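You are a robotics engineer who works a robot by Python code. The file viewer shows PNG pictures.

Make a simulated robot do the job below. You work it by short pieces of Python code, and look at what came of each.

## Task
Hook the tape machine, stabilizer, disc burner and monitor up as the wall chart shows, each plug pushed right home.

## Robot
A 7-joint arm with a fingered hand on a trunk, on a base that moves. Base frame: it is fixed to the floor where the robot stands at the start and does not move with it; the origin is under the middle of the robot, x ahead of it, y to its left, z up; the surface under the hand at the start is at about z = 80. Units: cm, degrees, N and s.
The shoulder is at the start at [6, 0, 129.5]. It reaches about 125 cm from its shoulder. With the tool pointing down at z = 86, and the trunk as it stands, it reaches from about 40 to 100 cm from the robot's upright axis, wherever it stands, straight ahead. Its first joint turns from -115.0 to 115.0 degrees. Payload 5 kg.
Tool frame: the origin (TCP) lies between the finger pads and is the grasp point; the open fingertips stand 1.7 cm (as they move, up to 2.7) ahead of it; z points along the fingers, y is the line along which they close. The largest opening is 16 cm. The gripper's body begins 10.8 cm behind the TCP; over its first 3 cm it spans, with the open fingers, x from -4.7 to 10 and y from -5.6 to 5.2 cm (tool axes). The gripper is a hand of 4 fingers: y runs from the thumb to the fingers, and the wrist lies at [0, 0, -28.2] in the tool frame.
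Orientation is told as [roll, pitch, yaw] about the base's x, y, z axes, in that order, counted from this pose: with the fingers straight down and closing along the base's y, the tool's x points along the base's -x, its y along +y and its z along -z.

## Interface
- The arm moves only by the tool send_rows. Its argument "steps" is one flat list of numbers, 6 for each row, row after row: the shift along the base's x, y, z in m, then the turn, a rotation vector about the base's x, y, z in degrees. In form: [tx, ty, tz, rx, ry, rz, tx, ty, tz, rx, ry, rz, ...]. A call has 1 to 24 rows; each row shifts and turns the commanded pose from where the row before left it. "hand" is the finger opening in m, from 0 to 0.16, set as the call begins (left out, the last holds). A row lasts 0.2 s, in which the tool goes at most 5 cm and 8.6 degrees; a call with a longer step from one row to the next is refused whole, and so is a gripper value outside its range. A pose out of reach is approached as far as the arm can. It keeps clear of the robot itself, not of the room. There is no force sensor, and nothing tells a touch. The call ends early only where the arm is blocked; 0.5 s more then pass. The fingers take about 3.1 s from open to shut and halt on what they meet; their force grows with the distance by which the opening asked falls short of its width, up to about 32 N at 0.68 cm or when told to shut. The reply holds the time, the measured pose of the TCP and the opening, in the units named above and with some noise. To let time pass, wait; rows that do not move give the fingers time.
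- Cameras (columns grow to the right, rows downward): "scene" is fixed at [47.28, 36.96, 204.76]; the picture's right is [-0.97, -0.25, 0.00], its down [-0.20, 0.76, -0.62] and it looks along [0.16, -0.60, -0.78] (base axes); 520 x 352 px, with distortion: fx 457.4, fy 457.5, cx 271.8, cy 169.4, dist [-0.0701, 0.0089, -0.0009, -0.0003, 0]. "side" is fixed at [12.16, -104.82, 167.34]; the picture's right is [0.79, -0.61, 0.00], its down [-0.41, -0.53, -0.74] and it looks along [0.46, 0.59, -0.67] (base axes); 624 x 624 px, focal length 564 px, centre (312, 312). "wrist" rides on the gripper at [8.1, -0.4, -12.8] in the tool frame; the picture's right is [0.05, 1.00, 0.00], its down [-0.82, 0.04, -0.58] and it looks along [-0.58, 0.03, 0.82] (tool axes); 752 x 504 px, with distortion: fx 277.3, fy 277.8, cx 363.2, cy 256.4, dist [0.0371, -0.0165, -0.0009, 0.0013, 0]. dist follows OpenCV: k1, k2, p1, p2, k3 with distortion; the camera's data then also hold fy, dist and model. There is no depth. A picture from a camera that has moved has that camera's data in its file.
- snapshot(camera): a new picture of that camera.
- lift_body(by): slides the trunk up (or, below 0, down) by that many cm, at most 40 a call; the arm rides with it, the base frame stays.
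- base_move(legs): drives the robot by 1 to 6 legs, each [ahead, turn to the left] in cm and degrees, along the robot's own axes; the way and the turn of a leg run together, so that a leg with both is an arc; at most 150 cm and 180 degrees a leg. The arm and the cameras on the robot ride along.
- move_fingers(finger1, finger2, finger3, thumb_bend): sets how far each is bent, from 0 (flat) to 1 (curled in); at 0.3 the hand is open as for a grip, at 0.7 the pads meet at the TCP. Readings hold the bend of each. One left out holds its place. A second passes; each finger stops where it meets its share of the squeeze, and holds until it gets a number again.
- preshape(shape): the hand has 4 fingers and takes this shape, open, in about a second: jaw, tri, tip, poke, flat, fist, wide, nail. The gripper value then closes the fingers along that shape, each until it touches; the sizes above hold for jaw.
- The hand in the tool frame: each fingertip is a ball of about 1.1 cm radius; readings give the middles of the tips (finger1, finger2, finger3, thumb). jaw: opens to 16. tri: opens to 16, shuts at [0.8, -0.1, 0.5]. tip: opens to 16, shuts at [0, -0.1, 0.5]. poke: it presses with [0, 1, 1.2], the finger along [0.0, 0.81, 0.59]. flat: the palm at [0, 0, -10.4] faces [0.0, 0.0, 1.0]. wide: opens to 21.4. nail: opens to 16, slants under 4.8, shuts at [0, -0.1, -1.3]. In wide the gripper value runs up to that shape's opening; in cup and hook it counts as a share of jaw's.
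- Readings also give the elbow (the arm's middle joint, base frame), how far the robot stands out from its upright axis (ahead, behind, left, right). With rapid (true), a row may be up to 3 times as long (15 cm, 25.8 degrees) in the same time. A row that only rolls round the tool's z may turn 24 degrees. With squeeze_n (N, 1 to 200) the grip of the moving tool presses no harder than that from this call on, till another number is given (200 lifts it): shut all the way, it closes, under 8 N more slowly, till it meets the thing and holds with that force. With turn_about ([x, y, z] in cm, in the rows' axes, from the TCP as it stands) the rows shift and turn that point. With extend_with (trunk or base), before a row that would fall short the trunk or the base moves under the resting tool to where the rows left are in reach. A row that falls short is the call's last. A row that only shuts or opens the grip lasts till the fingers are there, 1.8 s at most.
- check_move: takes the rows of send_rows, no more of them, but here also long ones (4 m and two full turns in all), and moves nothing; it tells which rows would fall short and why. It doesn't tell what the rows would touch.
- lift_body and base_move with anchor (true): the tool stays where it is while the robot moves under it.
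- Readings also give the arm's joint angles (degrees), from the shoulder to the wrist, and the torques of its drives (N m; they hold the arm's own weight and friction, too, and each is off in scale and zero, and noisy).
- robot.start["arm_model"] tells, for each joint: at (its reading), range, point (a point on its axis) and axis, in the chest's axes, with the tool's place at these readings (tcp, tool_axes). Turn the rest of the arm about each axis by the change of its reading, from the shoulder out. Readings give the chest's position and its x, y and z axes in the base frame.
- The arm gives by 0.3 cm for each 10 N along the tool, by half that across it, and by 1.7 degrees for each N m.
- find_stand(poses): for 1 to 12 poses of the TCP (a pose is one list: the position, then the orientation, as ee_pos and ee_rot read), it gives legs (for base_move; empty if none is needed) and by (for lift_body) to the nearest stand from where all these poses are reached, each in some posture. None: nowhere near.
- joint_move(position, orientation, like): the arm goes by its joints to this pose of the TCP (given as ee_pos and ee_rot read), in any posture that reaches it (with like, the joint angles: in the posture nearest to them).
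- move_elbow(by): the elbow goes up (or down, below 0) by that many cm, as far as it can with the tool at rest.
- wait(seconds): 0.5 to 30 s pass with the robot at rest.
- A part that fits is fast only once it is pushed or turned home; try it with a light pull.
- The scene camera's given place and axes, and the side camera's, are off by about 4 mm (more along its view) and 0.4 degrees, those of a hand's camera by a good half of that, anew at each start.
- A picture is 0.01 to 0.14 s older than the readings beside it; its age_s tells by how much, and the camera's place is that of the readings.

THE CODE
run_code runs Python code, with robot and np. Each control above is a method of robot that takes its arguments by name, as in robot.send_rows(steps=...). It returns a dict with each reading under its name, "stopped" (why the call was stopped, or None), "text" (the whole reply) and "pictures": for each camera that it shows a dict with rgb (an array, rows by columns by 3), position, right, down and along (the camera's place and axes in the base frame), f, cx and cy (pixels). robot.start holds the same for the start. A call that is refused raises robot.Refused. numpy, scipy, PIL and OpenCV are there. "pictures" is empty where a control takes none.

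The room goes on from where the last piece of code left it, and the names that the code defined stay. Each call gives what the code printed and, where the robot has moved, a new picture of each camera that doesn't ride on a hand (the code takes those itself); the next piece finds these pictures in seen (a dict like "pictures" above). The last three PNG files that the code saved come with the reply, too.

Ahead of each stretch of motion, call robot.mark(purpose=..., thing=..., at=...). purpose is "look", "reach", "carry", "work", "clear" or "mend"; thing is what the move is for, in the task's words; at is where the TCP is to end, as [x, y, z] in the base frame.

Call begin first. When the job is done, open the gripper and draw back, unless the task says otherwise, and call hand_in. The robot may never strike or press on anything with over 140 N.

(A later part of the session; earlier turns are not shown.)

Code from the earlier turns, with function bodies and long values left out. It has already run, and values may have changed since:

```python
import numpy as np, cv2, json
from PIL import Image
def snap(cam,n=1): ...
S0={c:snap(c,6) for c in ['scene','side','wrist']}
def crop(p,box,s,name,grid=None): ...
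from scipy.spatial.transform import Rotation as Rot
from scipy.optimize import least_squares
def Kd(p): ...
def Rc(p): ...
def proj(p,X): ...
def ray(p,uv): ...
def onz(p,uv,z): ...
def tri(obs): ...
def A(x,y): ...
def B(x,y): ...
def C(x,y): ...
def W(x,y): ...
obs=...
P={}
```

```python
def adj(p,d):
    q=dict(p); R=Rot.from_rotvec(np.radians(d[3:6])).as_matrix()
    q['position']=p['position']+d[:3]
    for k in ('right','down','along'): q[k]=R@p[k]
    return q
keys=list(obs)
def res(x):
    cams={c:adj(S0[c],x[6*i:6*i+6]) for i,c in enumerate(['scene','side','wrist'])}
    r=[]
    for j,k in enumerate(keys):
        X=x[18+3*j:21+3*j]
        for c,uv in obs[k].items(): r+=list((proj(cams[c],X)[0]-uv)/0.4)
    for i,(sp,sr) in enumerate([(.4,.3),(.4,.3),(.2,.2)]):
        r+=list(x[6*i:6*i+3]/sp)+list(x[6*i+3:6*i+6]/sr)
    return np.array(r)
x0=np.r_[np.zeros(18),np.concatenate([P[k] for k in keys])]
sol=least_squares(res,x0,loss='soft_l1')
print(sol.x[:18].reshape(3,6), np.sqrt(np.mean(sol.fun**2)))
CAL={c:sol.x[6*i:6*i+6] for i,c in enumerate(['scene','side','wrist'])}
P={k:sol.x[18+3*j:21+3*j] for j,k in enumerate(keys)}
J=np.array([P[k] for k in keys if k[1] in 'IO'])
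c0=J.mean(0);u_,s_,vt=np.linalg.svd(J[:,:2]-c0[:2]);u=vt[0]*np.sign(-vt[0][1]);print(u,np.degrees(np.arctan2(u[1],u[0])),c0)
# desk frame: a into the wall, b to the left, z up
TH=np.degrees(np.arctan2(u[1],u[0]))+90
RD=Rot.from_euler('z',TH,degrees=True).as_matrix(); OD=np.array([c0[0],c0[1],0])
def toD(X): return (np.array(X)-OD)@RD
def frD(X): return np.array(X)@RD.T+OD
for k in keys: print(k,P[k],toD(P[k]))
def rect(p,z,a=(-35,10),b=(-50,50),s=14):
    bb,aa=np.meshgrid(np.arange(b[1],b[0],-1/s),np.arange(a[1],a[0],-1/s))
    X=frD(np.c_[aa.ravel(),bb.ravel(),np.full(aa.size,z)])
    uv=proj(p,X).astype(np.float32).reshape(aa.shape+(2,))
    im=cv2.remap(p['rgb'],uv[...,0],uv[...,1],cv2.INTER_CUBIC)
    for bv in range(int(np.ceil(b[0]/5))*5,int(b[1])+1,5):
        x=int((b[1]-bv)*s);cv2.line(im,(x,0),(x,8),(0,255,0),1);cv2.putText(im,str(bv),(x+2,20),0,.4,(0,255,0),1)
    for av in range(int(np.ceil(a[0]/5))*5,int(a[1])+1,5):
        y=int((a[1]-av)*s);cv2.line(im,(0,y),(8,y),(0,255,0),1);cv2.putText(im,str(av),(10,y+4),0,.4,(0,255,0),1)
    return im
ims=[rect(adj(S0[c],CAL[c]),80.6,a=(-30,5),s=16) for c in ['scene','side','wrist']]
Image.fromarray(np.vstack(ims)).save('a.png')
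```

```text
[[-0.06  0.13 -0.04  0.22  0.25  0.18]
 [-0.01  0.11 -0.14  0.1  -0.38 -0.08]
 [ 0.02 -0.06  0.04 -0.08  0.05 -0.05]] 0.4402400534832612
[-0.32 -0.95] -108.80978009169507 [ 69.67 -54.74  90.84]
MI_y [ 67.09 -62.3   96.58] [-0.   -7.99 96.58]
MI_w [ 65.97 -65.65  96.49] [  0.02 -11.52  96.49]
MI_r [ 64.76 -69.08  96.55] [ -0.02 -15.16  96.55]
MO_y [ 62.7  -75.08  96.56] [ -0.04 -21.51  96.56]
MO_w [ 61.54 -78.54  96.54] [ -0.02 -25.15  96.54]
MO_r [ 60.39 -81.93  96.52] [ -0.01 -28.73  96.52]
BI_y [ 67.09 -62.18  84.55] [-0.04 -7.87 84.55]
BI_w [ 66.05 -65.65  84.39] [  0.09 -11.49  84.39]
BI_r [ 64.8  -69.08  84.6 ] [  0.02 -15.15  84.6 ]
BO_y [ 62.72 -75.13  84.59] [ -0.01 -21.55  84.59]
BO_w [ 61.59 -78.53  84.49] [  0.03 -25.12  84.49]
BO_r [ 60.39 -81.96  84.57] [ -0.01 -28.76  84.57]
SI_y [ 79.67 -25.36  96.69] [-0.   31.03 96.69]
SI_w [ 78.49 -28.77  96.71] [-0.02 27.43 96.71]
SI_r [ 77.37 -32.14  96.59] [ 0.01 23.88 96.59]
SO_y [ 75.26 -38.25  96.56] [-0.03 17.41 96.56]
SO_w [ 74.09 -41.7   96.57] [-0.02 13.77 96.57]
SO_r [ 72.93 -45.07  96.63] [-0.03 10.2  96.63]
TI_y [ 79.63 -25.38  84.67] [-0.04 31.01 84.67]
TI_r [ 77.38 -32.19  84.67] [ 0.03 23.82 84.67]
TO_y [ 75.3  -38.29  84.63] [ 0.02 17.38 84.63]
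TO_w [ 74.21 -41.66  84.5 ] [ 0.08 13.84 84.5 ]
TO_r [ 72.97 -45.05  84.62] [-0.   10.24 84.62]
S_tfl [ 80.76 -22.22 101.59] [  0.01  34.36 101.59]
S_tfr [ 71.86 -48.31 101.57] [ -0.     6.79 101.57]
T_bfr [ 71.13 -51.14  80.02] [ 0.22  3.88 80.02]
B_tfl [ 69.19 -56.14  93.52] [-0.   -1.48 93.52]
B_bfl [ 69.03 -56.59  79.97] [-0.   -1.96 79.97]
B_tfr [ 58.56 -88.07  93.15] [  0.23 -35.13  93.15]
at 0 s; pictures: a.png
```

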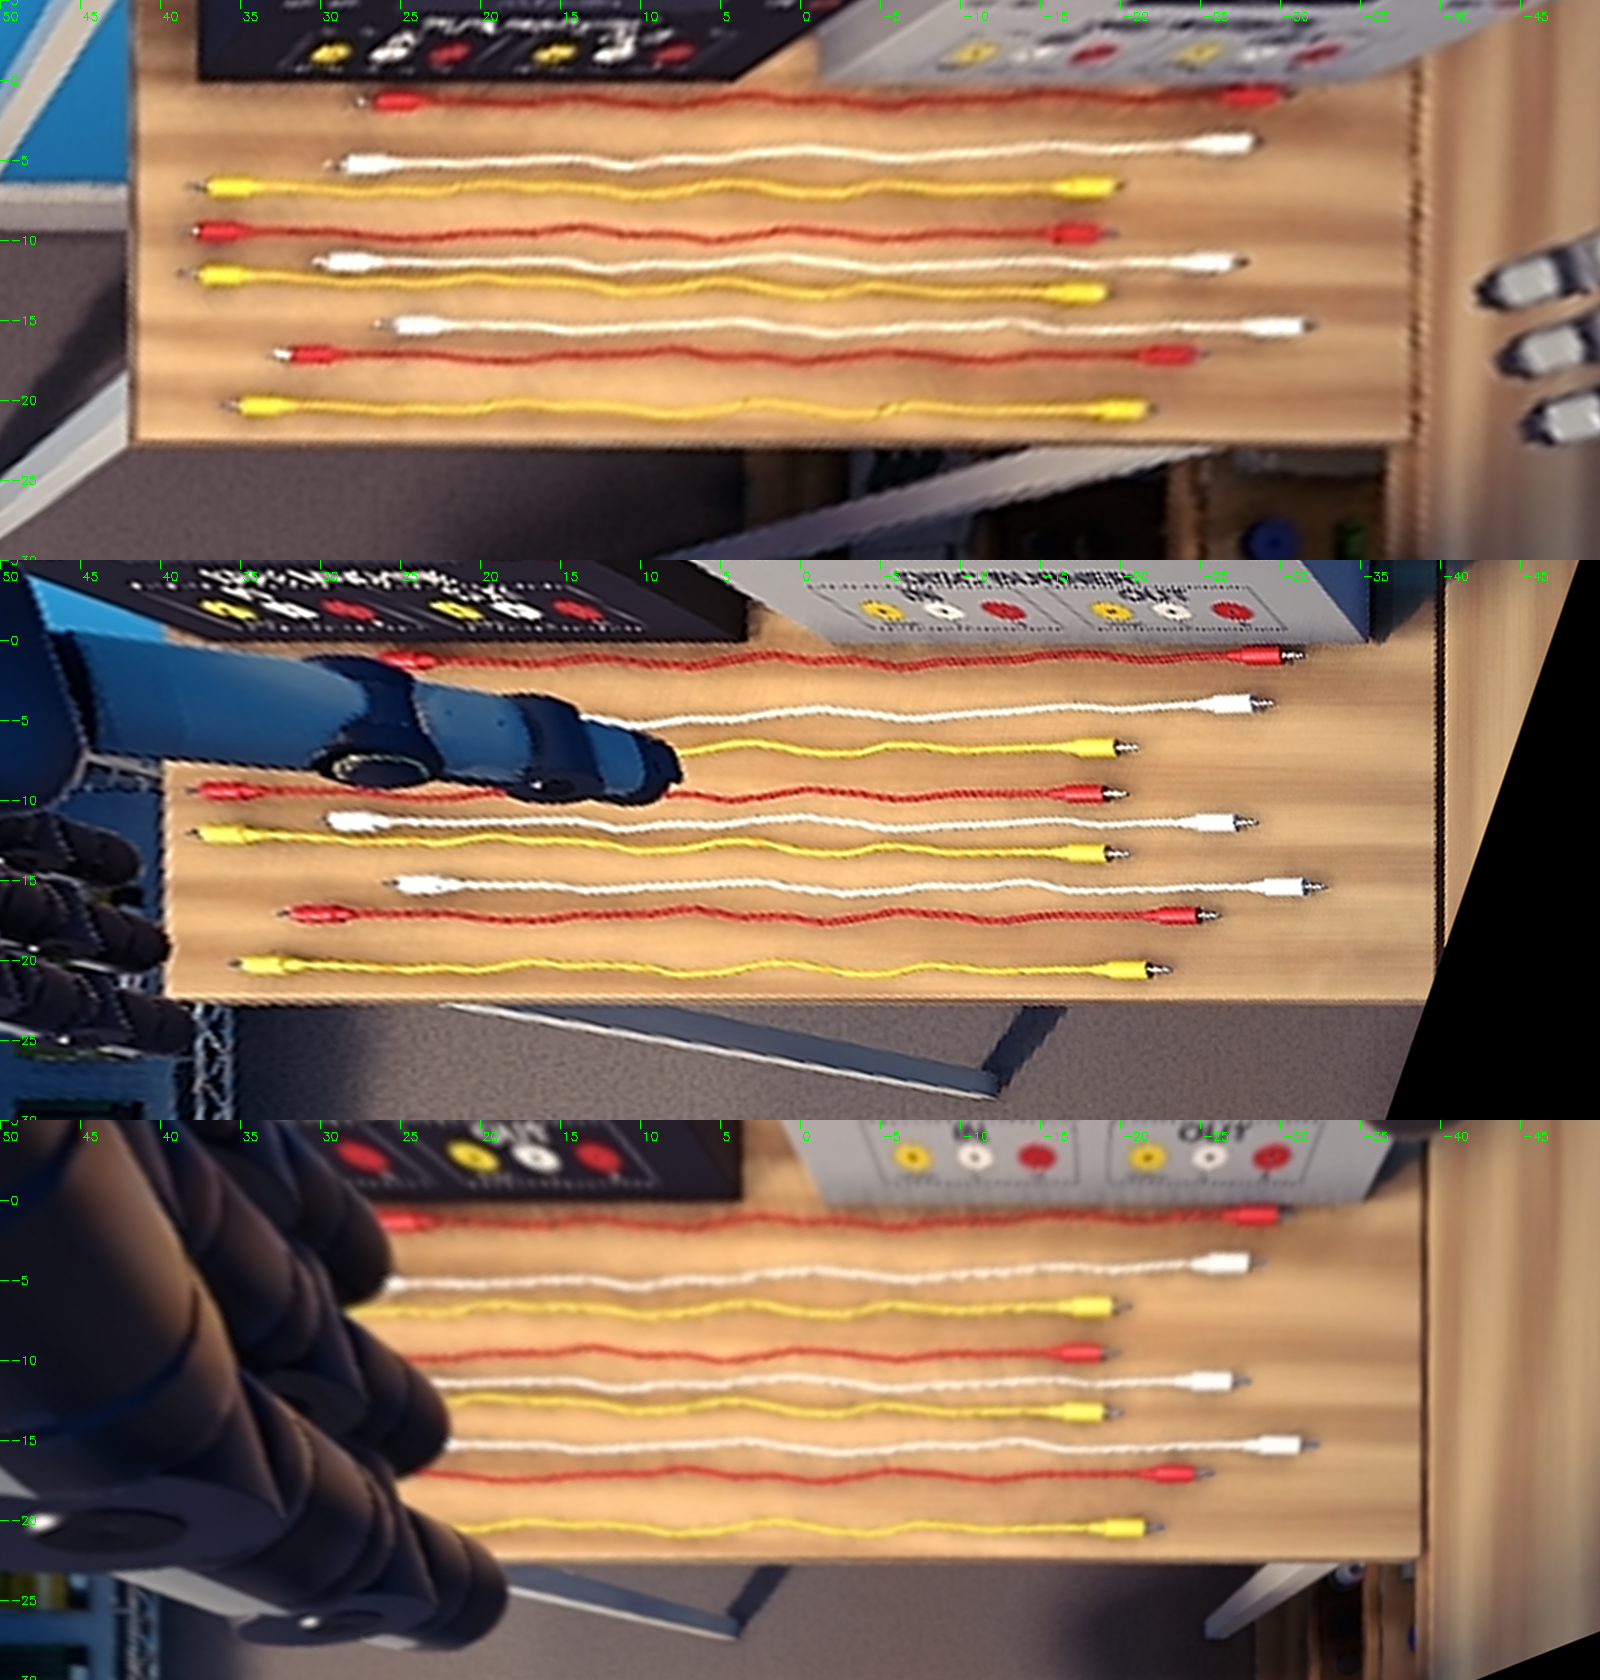

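```python
crop(S0['side'],(180,170,360,380),6,'a.png')
robot.mark(purpose='reach',thing='plug of a lead',at=[41.06,-61.13,120.9])
r=robot.preshape(shape='tip'); print(r['text'])
p=snap('side',3); crop(p,(150,150,360,380),6,'b.png')
p=snap('wrist',2); crop(p,(0,0,752,504),2,'c.png')
```

```text
clock: 0.9
ee_pos: [41.06, -61.13, 120.9]
ee_rot: [0.0, -0.1, 0.0]
grip_width: 16.01
shape: tip
bend: [0.02, 0.3, 0.02, 0.25]
fingertips: [[2.98, 12.4, -1.28], [0.02, 9.05, 0.78], [-3.03, 12.42, -1.42], [0.05, -9.34, 0.36]]
joint angles: [77.5, 32.9, 24.6, 91.7, -15.2, 58.8, -138.5]
joint torques: [-0.29, -40.35, 6.34, -15.27, 0.2, 0.1, -0.09]
elbow: [14.34, -29.34, 169.12]
trunk travel left (down, up): [-65.0, 34.0]
robot x, y, heading: [0.28, -0.21, 0.1]
stands out: [47.7, 31.0, 35.0, 72.0]
chest position: [-0.07, -0.01, 129.47]
chest axes: [[1.0, 0.0, 0.0], [0.0, 1.0, 0.0002], [0.0, -0.0002, 1.0]]
at 1 s; pictures: scene, side, a.png, b.png, c.png
```

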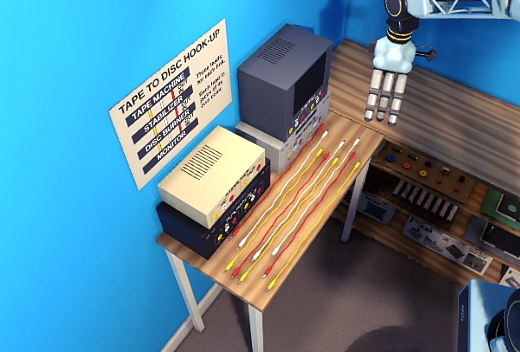

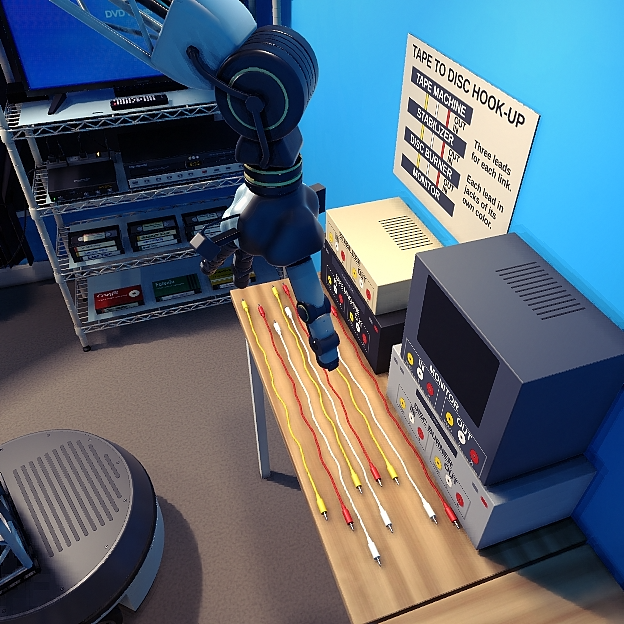

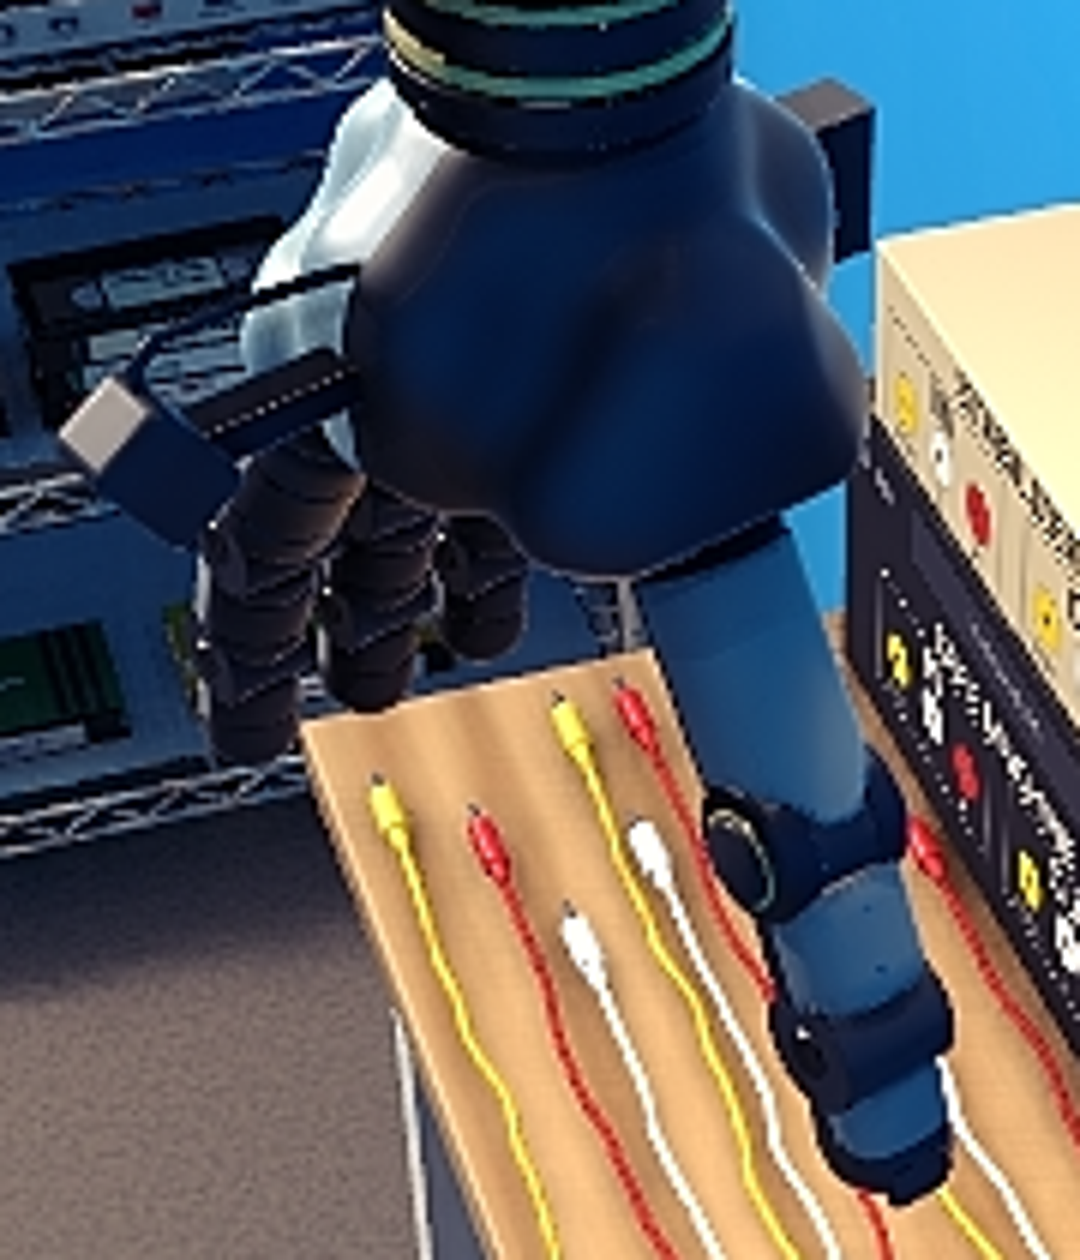

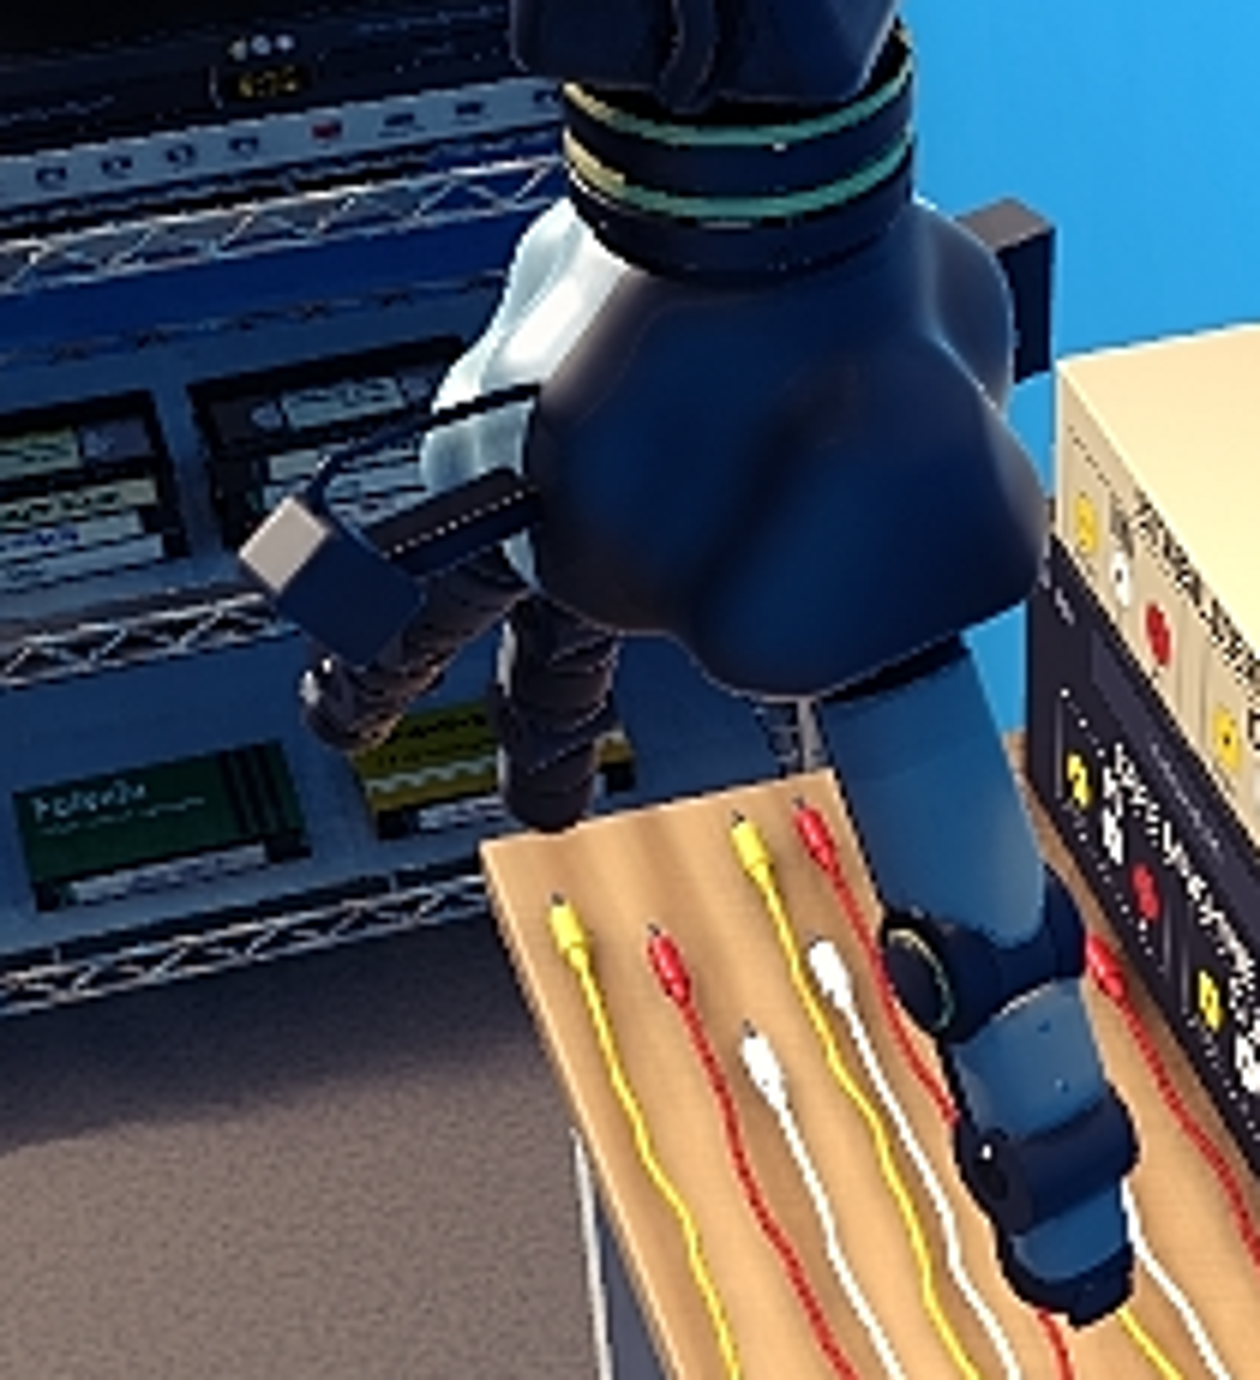

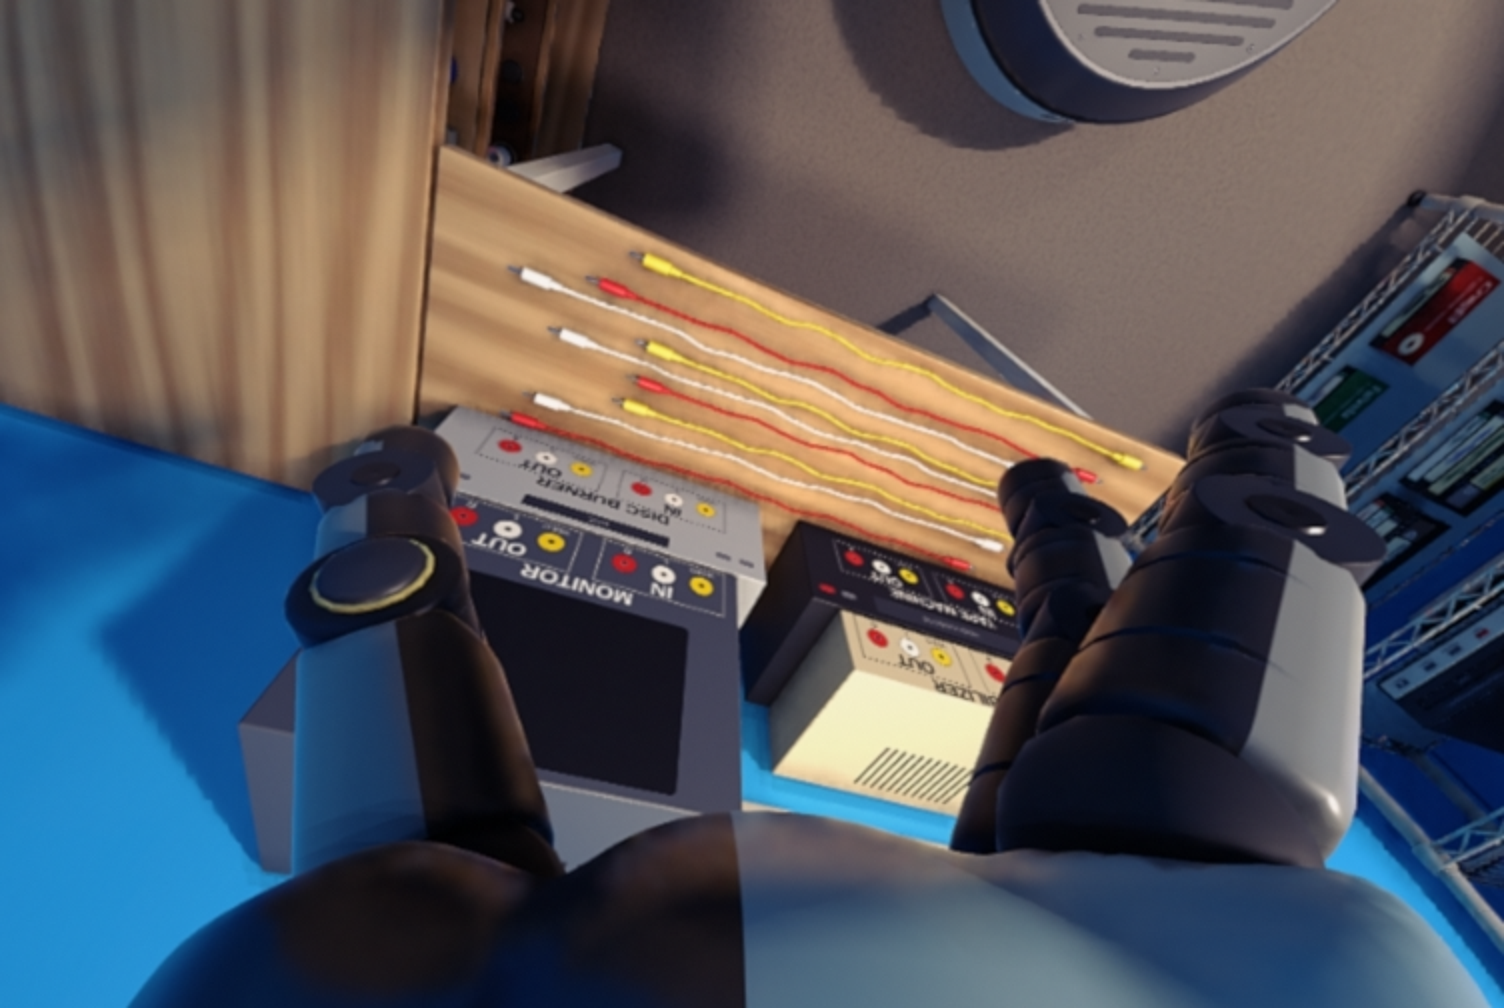

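```python
AM=robot.start['arm_model']
AT=np.array(AM['at']);RNG=np.array(AM['range']);PT=np.array(AM['point']);AX=np.array(AM['axis']);AX/=np.linalg.norm(AX,axis=1)[:,None]
R0=np.diag([-1.,1,-1])
def rotv(v,deg): return Rot.from_rotvec(np.array(v,float)*np.radians(deg)).as_matrix()
def e2R(e): return Rot.from_euler('xyz',e,degrees=True).as_matrix()@R0
def R2e(R): return Rot.from_matrix(R@R0.T).as_euler('xyz',degrees=True)
CH=np.array([-0.07,-0.01,129.47])
def fk(q,ch=None):
    ch=CH if ch is None else ch
    R=np.eye(3);t=np.zeros(3);pts=[];axs=[]
    for i in range(7):
        pts.append(R@PT[i]+t+ch);axs.append(R@AX[i])
        Ri=rotv(AX[i],q[i]-AT[i]);ti=PT[i]-Ri@PT[i]
        t=R@ti+t;R=R@Ri
    return R@np.array(AM['tcp'])+t+ch,R@np.array(AM['tool_axes']).T,np.array(pts),np.array(axs)
def ik(p,R,q0,j3=None,w=1e-3):
    def f(q):
        pp,RR,_,_=fk(q)
        r=np.r_[pp-p,np.degrees(Rot.from_matrix(RR@R.T).as_rotvec())*.5,(q-q0)*w]
        return r if j3 is None else np.r_[r,(q[2]-j3)*.2]
    s=least_squares(f,np.array(q0,float));return s.x,np.linalg.norm(s.fun[:6])
# hand attitude in the desk frame: head = heading of the plug (0 into the panel, -90 to the right), th lean, rho roll (raises the fingers' side)
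def att(head,th,rho=0,top=True):
    t=np.radians(th)
    z=np.array([np.sin(t),0,-np.cos(t)]); y=np.array([0,-1. if top else 1.,0]); x=np.cross(y,z)
    M=np.c_[x,y,z]
    M=rotv([1,0,0],-rho if top else rho)@M
    return rotv([0,0,1],head)@M
print('robot in desk frame',toD([0,0,0]),'TH',TH)
PIN=np.array([0,-0.1,0.5])
def show(name,pD,M,q0,j3s=(-25,0,25)):
    for j3 in j3s:
        q,e=ik(frD(pD-M@PIN),RD@M,np.array(q0,float),j3)
        print(name,np.round(q,0),round(e,2),'elbow',toD(fk(q)[2][3]).round(0),'wrist',toD(fk(q)[2][5]).round(0))
show('pickR3',np.array([-6.7,-17.5,81.1]),att(-78,47,6),[45,50,0,80,-40,60,150])
show('pickR7',np.array([-15.3,-29,81.1]),att(-90,47,6),[45,50,0,80,-40,60,150])
show('TO_y',np.array([-2,17.4,84.6]),att(0,47,10),[25,50,0,80,0,20,100])
show('BO_r',np.array([-2,-28.7,84.6]),att(0,47,10),[55,50,0,80,30,20,60])
show('pickL',np.array([-9.5,35.5,81.1]),att(90,38,4,False),[25,50,0,80,40,60,-150])
show('SI under',np.array([-2,27,96.6]),att(0,38,4,False),[25,50,0,80,0,20,-90])
show('MI under',np.array([-2,-15,96.6]),att(0,38,4,False),[45,50,0,80,0,20,-90])
```

```text
robot in desk frame [-83.6   29.35   0.  ] TH -18.809780091695075
pickR3 [ 25.  77. -25.  79. -63.  23. 215.] 0.0 elbow [-29.  24. 137.] wrist [ -9.   3. 101.]
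pickR3 [ 41.  74.  -0.  79. -90.  40. 223.] 0.0 elbow [-32.  13. 139.] wrist [ -9.   3. 101.]
pickR3 [  57.   77.   25.   79. -107.   57.  219.] 0.0 elbow [-38.   2. 137.] wrist [ -9.   3. 101.]
pickR7 [ 35.  78. -25.  76. -57.  26. 210.] 0.0 elbow [-31.  16. 136.] wrist [-13.  -8. 101.]
pickR7 [ 50.  75.  -0.  76. -85.  42. 220.] 0.0 elbow [-36.   6. 139.] wrist [-13.  -8. 101.]
pickR7 [  66.   78.   25.   76. -104.   58.  218.] 0.0 elbow [-43.  -4. 136.] wrist [-13.  -8. 101.]
TO_y [  8.  66. -25. 111. -12. -44. 109.] 0.0 elbow [-31.  38. 146.] wrist [-23.  21. 104.]
TO_y [ 30.  62.  -0. 111.  -2. -41.  77.] 0.0 elbow [-33.  23. 149.] wrist [-23.  21. 104.]
TO_y [ 51.  66.  25. 111.   9. -42.  44.] 0.0 elbow [-37.   7. 146.] wrist [-23.  21. 104.]
BO_r [ 50.  77. -25.  71. 116.  42. -46.] 0.0 elbow [-37.   4. 137.] wrist [-23. -25. 104.]
BO_r [ 65.  74.   0.  71. 103.  27. -55.] 0.0 elbow [-44.  -4. 139.] wrist [-23. -25. 104.]
BO_r [ 79.  77.  25.  71.  87.  12. -59.] 0.0 elbow [-52. -11. 137.] wrist [-23. -25. 104.]
pickL [  12.   72.  -25.   87.   74.   66. -242.] 0.0 elbow [-29.  35. 141.] wrist [ -8.  18. 104.]
pickL [  30.   69.    0.   87.   51.   50. -232.] 0.0 elbow [-31.  22. 144.] wrist [ -8.  18. 104.]
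pickL [  47.   72.   25.   87.   18.   40. -211.] 0.0 elbow [-34.  10. 141.] wrist [ -8.  18. 104.]
SI under [  4.  49. -25. 114. -44. -28. -37.] 0.0 elbow [-38.  40. 159.] wrist [-20.  26. 119.]
SI under [ 24.  46.   0. 114. -21. -19. -72.] 0.0 elbow [-39.  27. 161.] wrist [-20.  26. 119.]
SI under [  45.   49.   25.  114.   20.  -19. -125.] 0.0 elbow [-41.  15. 159.] wrist [-20.  26. 119.]
MI under [  42.   60.  -25.   86.   92.   42. -197.] 0.0 elbow [-37.  12. 151.] wrist [-20. -16. 119.]
MI under [  58.   57.    0.   86.   74.   27. -193.] 0.0 elbow [-44.   3. 153.] wrist [-20. -16. 119.]
MI under [  74.   60.   25.   86.   34.   14. -168.] 0.0 elbow [-51.  -5. 151.] wrist [-20. -16. 119.]
at 1 s; pictures: none, as the robot has not moved
```

```python
print('monitor top',toD(tri([(adj(S0['side'],CAL['side']),np.array([220+686/3.5-.5,180+260/3.5-.5])),(adj(S0['scene'],CAL['scene']),np.array(C(735,85)))])[0]))
print('monitor top r',toD(tri([(adj(S0['side'],CAL['side']),np.array([220+1058/3.5-.5,180+713/3.5-.5])),(adj(S0['scene'],CAL['scene']),np.array([90+972/4-.5,167/4-.5]))])[0]))
CH0=CH.copy()
for dz in (-10,0,10,20):
    CH=CH0+[0,0,dz]
    print('dz',dz)
    for nm,pD,hd in [('pickR',[-15,-29,81],-90),('BOmid',[-10,-28,88],-45),('BOmid2',[-10,-28,88],-25),('BO_r',[-2,-28.7,84.6],0),('BI',[-2,-11,84.6],0),('MI',[-2,-15,96.6],0),('SI',[-2,27,96.6],0)]:
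        show(nm,np.array(pD,float),att(hd,47,8),[50,60,0,80,0,-30,60],(0,))
CH=CH0
```

```text
monitor top [ -0.04  -4.57 116.36]
monitor top r [  0.08 -32.15 116.34]
dz -10
pickR [ 50.  66.   0.  81. 101. -44.  31.] 0.0 elbow [-37.   7. 136.] wrist [-12.  -8. 100.]
BOmid [ 57.  54.  -0.  96.  33. -20.  58.] 0.0 elbow [-44.   5. 145.] wrist [-23. -11. 107.]
BOmid2 [ 63.  54.   0.  96. -26. -19.  96.] 0.0 elbow [-47.   2. 145.] wrist [-28. -17. 107.]
BO_r [ 65.  65.  -0.  76. -88. -28. 138.] 0.0 elbow [-45.  -3. 137.] wrist [-23. -26. 104.]
BI [ 55.  56.   0.  98. -50. -27. 106.] 0.0 elbow [-42.   6. 144.] wrist [-23.  -8. 104.]
MI [ 57.  47.   0.  97. -74. -23. 130.] 0.0 elbow [-47.   7. 150.] wrist [-23. -12. 116.]
SI [ 21.  37.   0. 121.  10. -25.  74.] 0.0 elbow [-45.  30. 157.] wrist [-23.  30. 116.]
dz 0
pickR [ 50.  75.   0.  74.  97. -43.  36.] 0.0 elbow [-36.   6. 138.] wrist [-12.  -8. 100.]
BOmid [ 57.  64.  -0.  92.  27. -25.  65.] 0.0 elbow [-41.   3. 148.] wrist [-23. -11. 107.]
BOmid2 [ 63.  64.   0.  92. -21. -24.  90.] 0.0 elbow [-44.  -1. 148.] wrist [-28. -17. 107.]
BO_r [ 65.  74.  -0.  70. -81. -28. 130.] 0.0 elbow [-44.  -4. 139.] wrist [-23. -26. 104.]
BI [ 55.  66.   0.  93. -44. -31.  98.] 0.0 elbow [-39.   4. 146.] wrist [-23.  -8. 104.]
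MI [ 57.  56.   0.  95. -60. -26. 115.] 0.0 elbow [-44.   4. 154.] wrist [-23. -12. 116.]
SI [ 21.  48.   0. 118.   7. -34.  77.] 0.0 elbow [-38.  30. 160.] wrist [-23.  30. 116.]
dz 10
pickR [ 50.  86.   0.  64.  96. -43.  38.] 0.0 elbow [-35.   6. 138.] wrist [-12.  -8. 100.]
BOmid [ 57.  74.  -0.  85.  24. -28.  68.] 0.0 elbow [-39.   1. 149.] wrist [-23. -11. 107.]
BOmid2 [ 63.  74.   0.  85. -18. -28.  88.] 0.0 elbow [-42.  -3. 149.] wrist [-28. -17. 107.]
BO_r [ 65.  85.  -0.  61. -78. -28. 127.] 0.0 elbow [-43.  -5. 140.] wrist [-23. -26. 104.]
BI [ 55.  77.   0.  85. -40. -33.  95.] 0.0 elbow [-38.   2. 147.] wrist [-23.  -8. 104.]
MI [ 57.  66.   0.  90. -52. -29. 105.] 0.0 elbow [-41.   2. 156.] wrist [-23. -12. 116.]
SI [ 21.  59.   0. 114.   6. -41.  78.] 0.0 elbow [-33.  30. 161.] wrist [-23.  30. 116.]
dz 20
pickR [ 50.  99.   0.  49.  99. -43.  34.] 0.0 elbow [-36.   6. 137.] wrist [-12.  -8. 100.]
BOmid [ 57.  85.   0.  75.  23. -29.  69.] 0.0 elbow [-38.   1. 149.] wrist [-23. -11. 107.]
BOmid2 [ 63.  85.   0.  76. -18. -29.  87.] 0.0 elbow [-42.  -3. 149.] wrist [-28. -17. 107.]
BO_r [ 65.  97.  -0.  47. -81. -28. 131.] 0.0 elbow [-44.  -4. 139.] wrist [-23. -26. 104.]
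BI [ 55.  88.   0.  75. -40. -33.  94.] 0.0 elbow [-37.   2. 147.] wrist [-23.  -8. 104.]
MI [ 57.  76.   0.  83. -48. -31. 101.] 0.0 elbow [-39.   1. 157.] wrist [-23. -12. 116.]
SI [ 21.  71.   0. 107.   6. -45.  79.] 0.0 elbow [-29.  30. 162.] wrist [-23.  30. 116.]
at 1 s; pictures: none, as the robot has not moved
```

```python
BOX={'tape':([0,3.7,80],[24,37.6,93.5]),'stab':([0,6.8,93.5],[22,34.4,101.6]),'burn':([0,-35.3,80],[24,-1.5,93.5]),'mon':([0,-32.2,93.5],[22,-4.5,116.4]),'table':([-22.6,-120,70],[30,41,80]),'wall':([25,-120,0],[40,100,250])}
def sdbox(p,lo,hi):
    lo=np.array(lo);hi=np.array(hi);d=np.maximum(lo-p,p-hi)
    return np.linalg.norm(np.maximum(d,0),axis=-1)+np.minimum(d.max(-1),0)
def seg(a,b,r,n=6): return [list(np.array(a)+(np.array(b)-np.array(a))*t)+[r] for t in np.linspace(0,1,n)]
def handmodel(w):
    h=w/2+1.1
    m={'thumb':seg([0,-h-.2,.4],[0,-max(h+1.5,3),-2.3],1.15)+seg([0,-max(h+1.5,3),-2.3],[0,-max(h*.8+2,4.2),-5.5],1.3)+seg([0,-max(h*.8+2,4.2),-5.5],[0,-4.2,-11.5],1.4),
       'f2':seg([0,h,.6],[0,max(h+1.5,3),-2],1.15)+seg([0,max(h+1.5,3),-2],[0,max(h*.8+2,4.3),-5.5],1.25)+seg([0,max(h*.8+2,4.3),-5.5],[0,4,-11.5],1.3),
       'f1':seg([3,12.4,-1.3],[3,4,-11.5],1.15,10),'f3':seg([-3,12.4,-1.4],[-3,4,-11.5],1.15,10),
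       'palm':[[x,y,z,1.8] for x in (-2.9,0,2.9) for y in (-3.6,0,3.4) for z in (-12.6,-15)],
       'cam':seg([8.1,-.4,-12.6],[9.3,-.4,-14.5],1.7,3),'neck':seg([0,0,-17],[0,0,-28],4),'wrist':[[0,0,-28.2,5.8]],'lug':[[-6.2,0,-18.5,1.8]]}
    return {k:np.array(v) for k,v in m.items()}
def clear(tD,M,w=1.1,elbow=None,full=False):
    out={}
    for k,v in handmodel(w).items():
        p=v[:,:3]@M.T+tD
        for b,(lo,hi) in BOX.items(): out[k,b]=(sdbox(p,lo,hi)-v[:,3]).min()
    if elbow is not None:
        v=np.array(seg(M@[0,0,-28.2]+tD,elbow,5.5,10))
        for b,(lo,hi) in BOX.items(): out['fore',b]=(sdbox(v[:,:3],lo,hi)-v[:,3]).min()
    s=sorted(out.items(),key=lambda x:x[1])
    return [(k[0]+'/'+k[1],round(float(v),1)) for k,v in s[:(8 if full else 3)]]
qs=np.array(r['joint angles'])
pD=np.array([-20,-16,108.]);M=att(-70,47,6)
qe,e=ik(frD(pD),RD@M,np.array([45,60,0,80,80,-40,45.]),0);print(qe,e,frD(pD),R2e(RD@M))
for t in np.linspace(0,1,11):
    p,R,pts,_=fk(qs+(qe-qs)*t)
    print(round(t,1),toD(p),clear(toD(p),RD.T@R,16,toD(pts[3])))
```

```text
[ 46.06  38.29   0.   114.21  77.65 -34.17  43.94] 9.467460004019603e-05 [ 45.58 -63.43 108.  ] [ 8.76 46.66 97.59]
0.0 [-25.06 -15.22 120.76] [('thumb/mon', 21.3), ('palm/mon', 25.3), ('f3/mon', 25.7)]
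0.1 [-20.   -12.   118.45] [('f3/mon', 16.6), ('f2/mon', 18.4), ('thumb/mon', 19.3)]
0.2 [-15.5   -9.59 116.77] [('f3/mon', 9.1), ('f2/mon', 10.7), ('f1/mon', 14.1)]
0.3 [-11.74  -8.18 115.48] [('f2/mon', 4.4), ('f3/mon', 4.6), ('f1/mon', 7.7)]
0.4 [ -8.95  -7.79 114.37] [('f2/mon', 0.9), ('f1/mon', 4.1), ('f3/mon', 4.4)]
0.5 [ -7.3   -8.34 113.25] [('f2/mon', 0.3), ('f3/mon', 3.6), ('f1/mon', 3.9)]
0.6 [ -6.98  -9.64 112.06] [('f2/mon', 0.6), ('f3/mon', 3.1), ('f1/mon', 3.2)]
0.7 [ -8.1  -11.4  110.81] [('f1/mon', 4.2), ('f2/mon', 5.3), ('thumb/mon', 8.1)]
0.8 [-10.71 -13.28 109.59] [('thumb/mon', 6.6), ('cam/mon', 10.1), ('f1/mon', 11.4)]
0.9 [-14.73 -14.93 108.59] [('thumb/mon', 6.9), ('palm/mon', 13.1), ('cam/mon', 13.3)]
1.0 [-20. -16. 108.] [('thumb/mon', 9.2), ('thumb/burn', 16.2), ('palm/mon', 16.4)]
at 1 s; pictures: none, as the robot has not moved
```

```python
for pD in ([-32,-16,108.],[-35,-16,110.]):
    pD=np.array(pD);M=att(-75,47,6)
    qe,e=ik(frD(pD),RD@M,np.array([45,60,0,80,80,-40,45.]),0);print(qe,e,frD(pD),R2e(RD@M))
    for t in np.linspace(0,1,11):
        p,R,pts,_=fk(qs+(qe-qs)*t)
        print(round(t,1),toD(p),clear(toD(p),RD.T@R,16,toD(pts[3]))[:1])
print(robot.check_move(steps=[0,0,0,0,0,0])['text'])
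```

```text
[ 51.02  32.92   0.   127.38  67.17 -36.56  56.81] 0.000213189616205578 [ 34.22 -59.57 108.  ] [ 8.76 46.66 92.59]
0.0 [-25.06 -15.22 120.76] [('thumb/mon', 21.3)]
0.1 [-21.25 -12.1  118.1 ] [('f3/mon', 17.4)]
0.2 [-18.04  -9.75 116.  ] [('f3/mon', 10.3)]
0.3 [-15.59  -8.34 114.29] [('f3/mon', 5.1)]
0.4 [-14.07  -7.91 112.81] [('f3/mon', 3.5)]
0.5 [-13.68  -8.4  111.44] [('f1/mon', 3.1)]
0.6 [-14.58  -9.63 110.16] [('f1/mon', 5.8)]
0.7 [-16.88 -11.33 109.03] [('f1/mon', 12.5)]
0.8 [-20.62 -13.19 108.16] [('thumb/mon', 16.0)]
0.9 [-25.73 -14.86 107.75] [('thumb/mon', 17.2)]
1.0 [-32. -16. 108.] [('thumb/mon', 20.8)]
[ 52.93  29.16   0.   130.94  65.26 -35.89  56.94] 0.0002324859415086375 [ 31.38 -58.6  110.  ] [ 8.76 46.66 92.59]
0.0 [-25.06 -15.22 120.76] [('thumb/mon', 21.3)]
0.1 [-21.65 -12.16 118.28] [('f3/mon', 17.8)]
0.2 [-18.82  -9.86 116.34] [('f3/mon', 11.0)]
0.3 [-16.72  -8.49 114.8 ] [('f3/mon', 6.2)]
0.4 [-15.54  -8.1  113.5 ] [('f3/mon', 5.0)]
0.5 [-15.46  -8.6  112.35] [('f1/mon', 4.9)]
0.6 [-16.65  -9.83 111.31] [('f1/mon', 8.0)]
0.7 [-19.21 -11.51 110.42] [('f1/mon', 14.9)]
0.8 [-23.19 -13.34 109.79] [('thumb/mon', 18.6)]
0.9 [-28.51 -14.94 109.59] [('thumb/mon', 20.0)]
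1.0 [-35. -16. 110.] [('thumb/mon', 23.8)]
every row is in reach
fingertips at the last pose, as now bent (base frame): [[38.1, -48.7, 122.2], [41.1, -52.1, 120.1], [44.1, -48.7, 122.2], [41.1, -70.4, 120.4]]
at 1 s; pictures: scene, side
```

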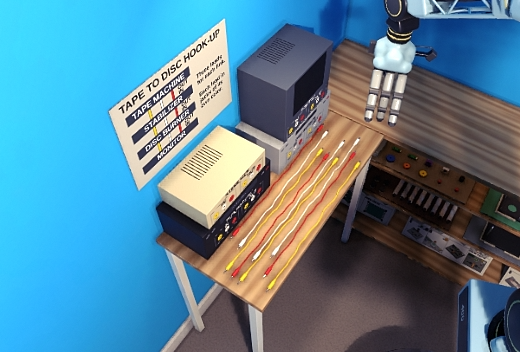

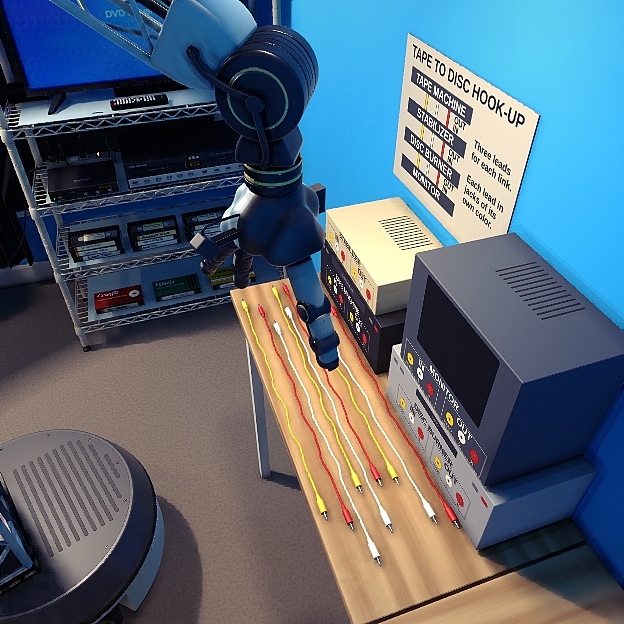

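```python
pD=np.array([-36,-16,116.]);M=att(-75,47,6)
worst=[]
for j3 in (-12,0,12,25):
    qe,e=ik(frD(pD),RD@M,np.array([45,60,0,80,80,-40,45.]),j3)
    cl=[]
    for t in np.linspace(0,1,21):
        p,R,pts,_=fk(qs+(qe-qs)*t); cl.append(clear(toD(p),RD.T@R,16,toD(pts[3]))[0][1])
    print(j3,qe.round(0),min(cl));worst.append(min(cl))
qe,e=ik(frD(pD),RD@M,np.array([45,60,0,80,80,-40,45.]),0)
if min(worst)>4:
    robot.mark(purpose='reach',thing='right plug of an inner lead',at=list(frD(pD)))
    r=robot.joint_move(position=list(frD(pD)),orientation=list(R2e(RD@M)),like=list(qe))
    print(r['text'])
    W1=snap('wrist',3);crop(W1,(0,0,752,504),2,'c.png')
```

```text
-12 [ 43.  22. -12. 132.  73. -29.  48.] 6.8
0 [ 54.  22.  -0. 132.  74. -33.  46.] 7.1
12 [ 64.  22.  12. 132.  74. -37.  44.] 7.5
25 [ 76.  24.  25. 132.  74. -42.  42.] 8.0
clock: 7.5
ee_pos: [30.38, -58.25, 115.96]
ee_rot: [8.7, 46.7, 92.6]
grip_width: 16.01
shape: tip
bend: [0.02, 0.3, 0.02, 0.3]
fingertips: [[2.98, 12.33, -1.24], [-0.07, 9.0, 0.63], [-3.0, 12.31, -1.34], [0.05, -9.34, 0.36]]
joint angles: [52.7, 21.5, -1.3, 131.8, 73.4, -32.7, 46.2]
joint torques: [-0.7, -30.15, 1.36, -9.54, -0.37, -1.27, -0.16]
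elbow: [19.64, -17.89, 174.35]
trunk travel left (down, up): [-65.0, 34.0]
robot x, y, heading: [0.28, -0.21, 0.1]
stands out: [41.0, 31.0, 35.0, 61.1]
chest position: [-0.07, 0.0, 129.45]
chest axes: [[1.0, 0.0, 0.0], [0.0, 1.0, 0.0002], [0.0, -0.0002, 1.0]]
at 7 s; pictures: scene, side, c.png
```

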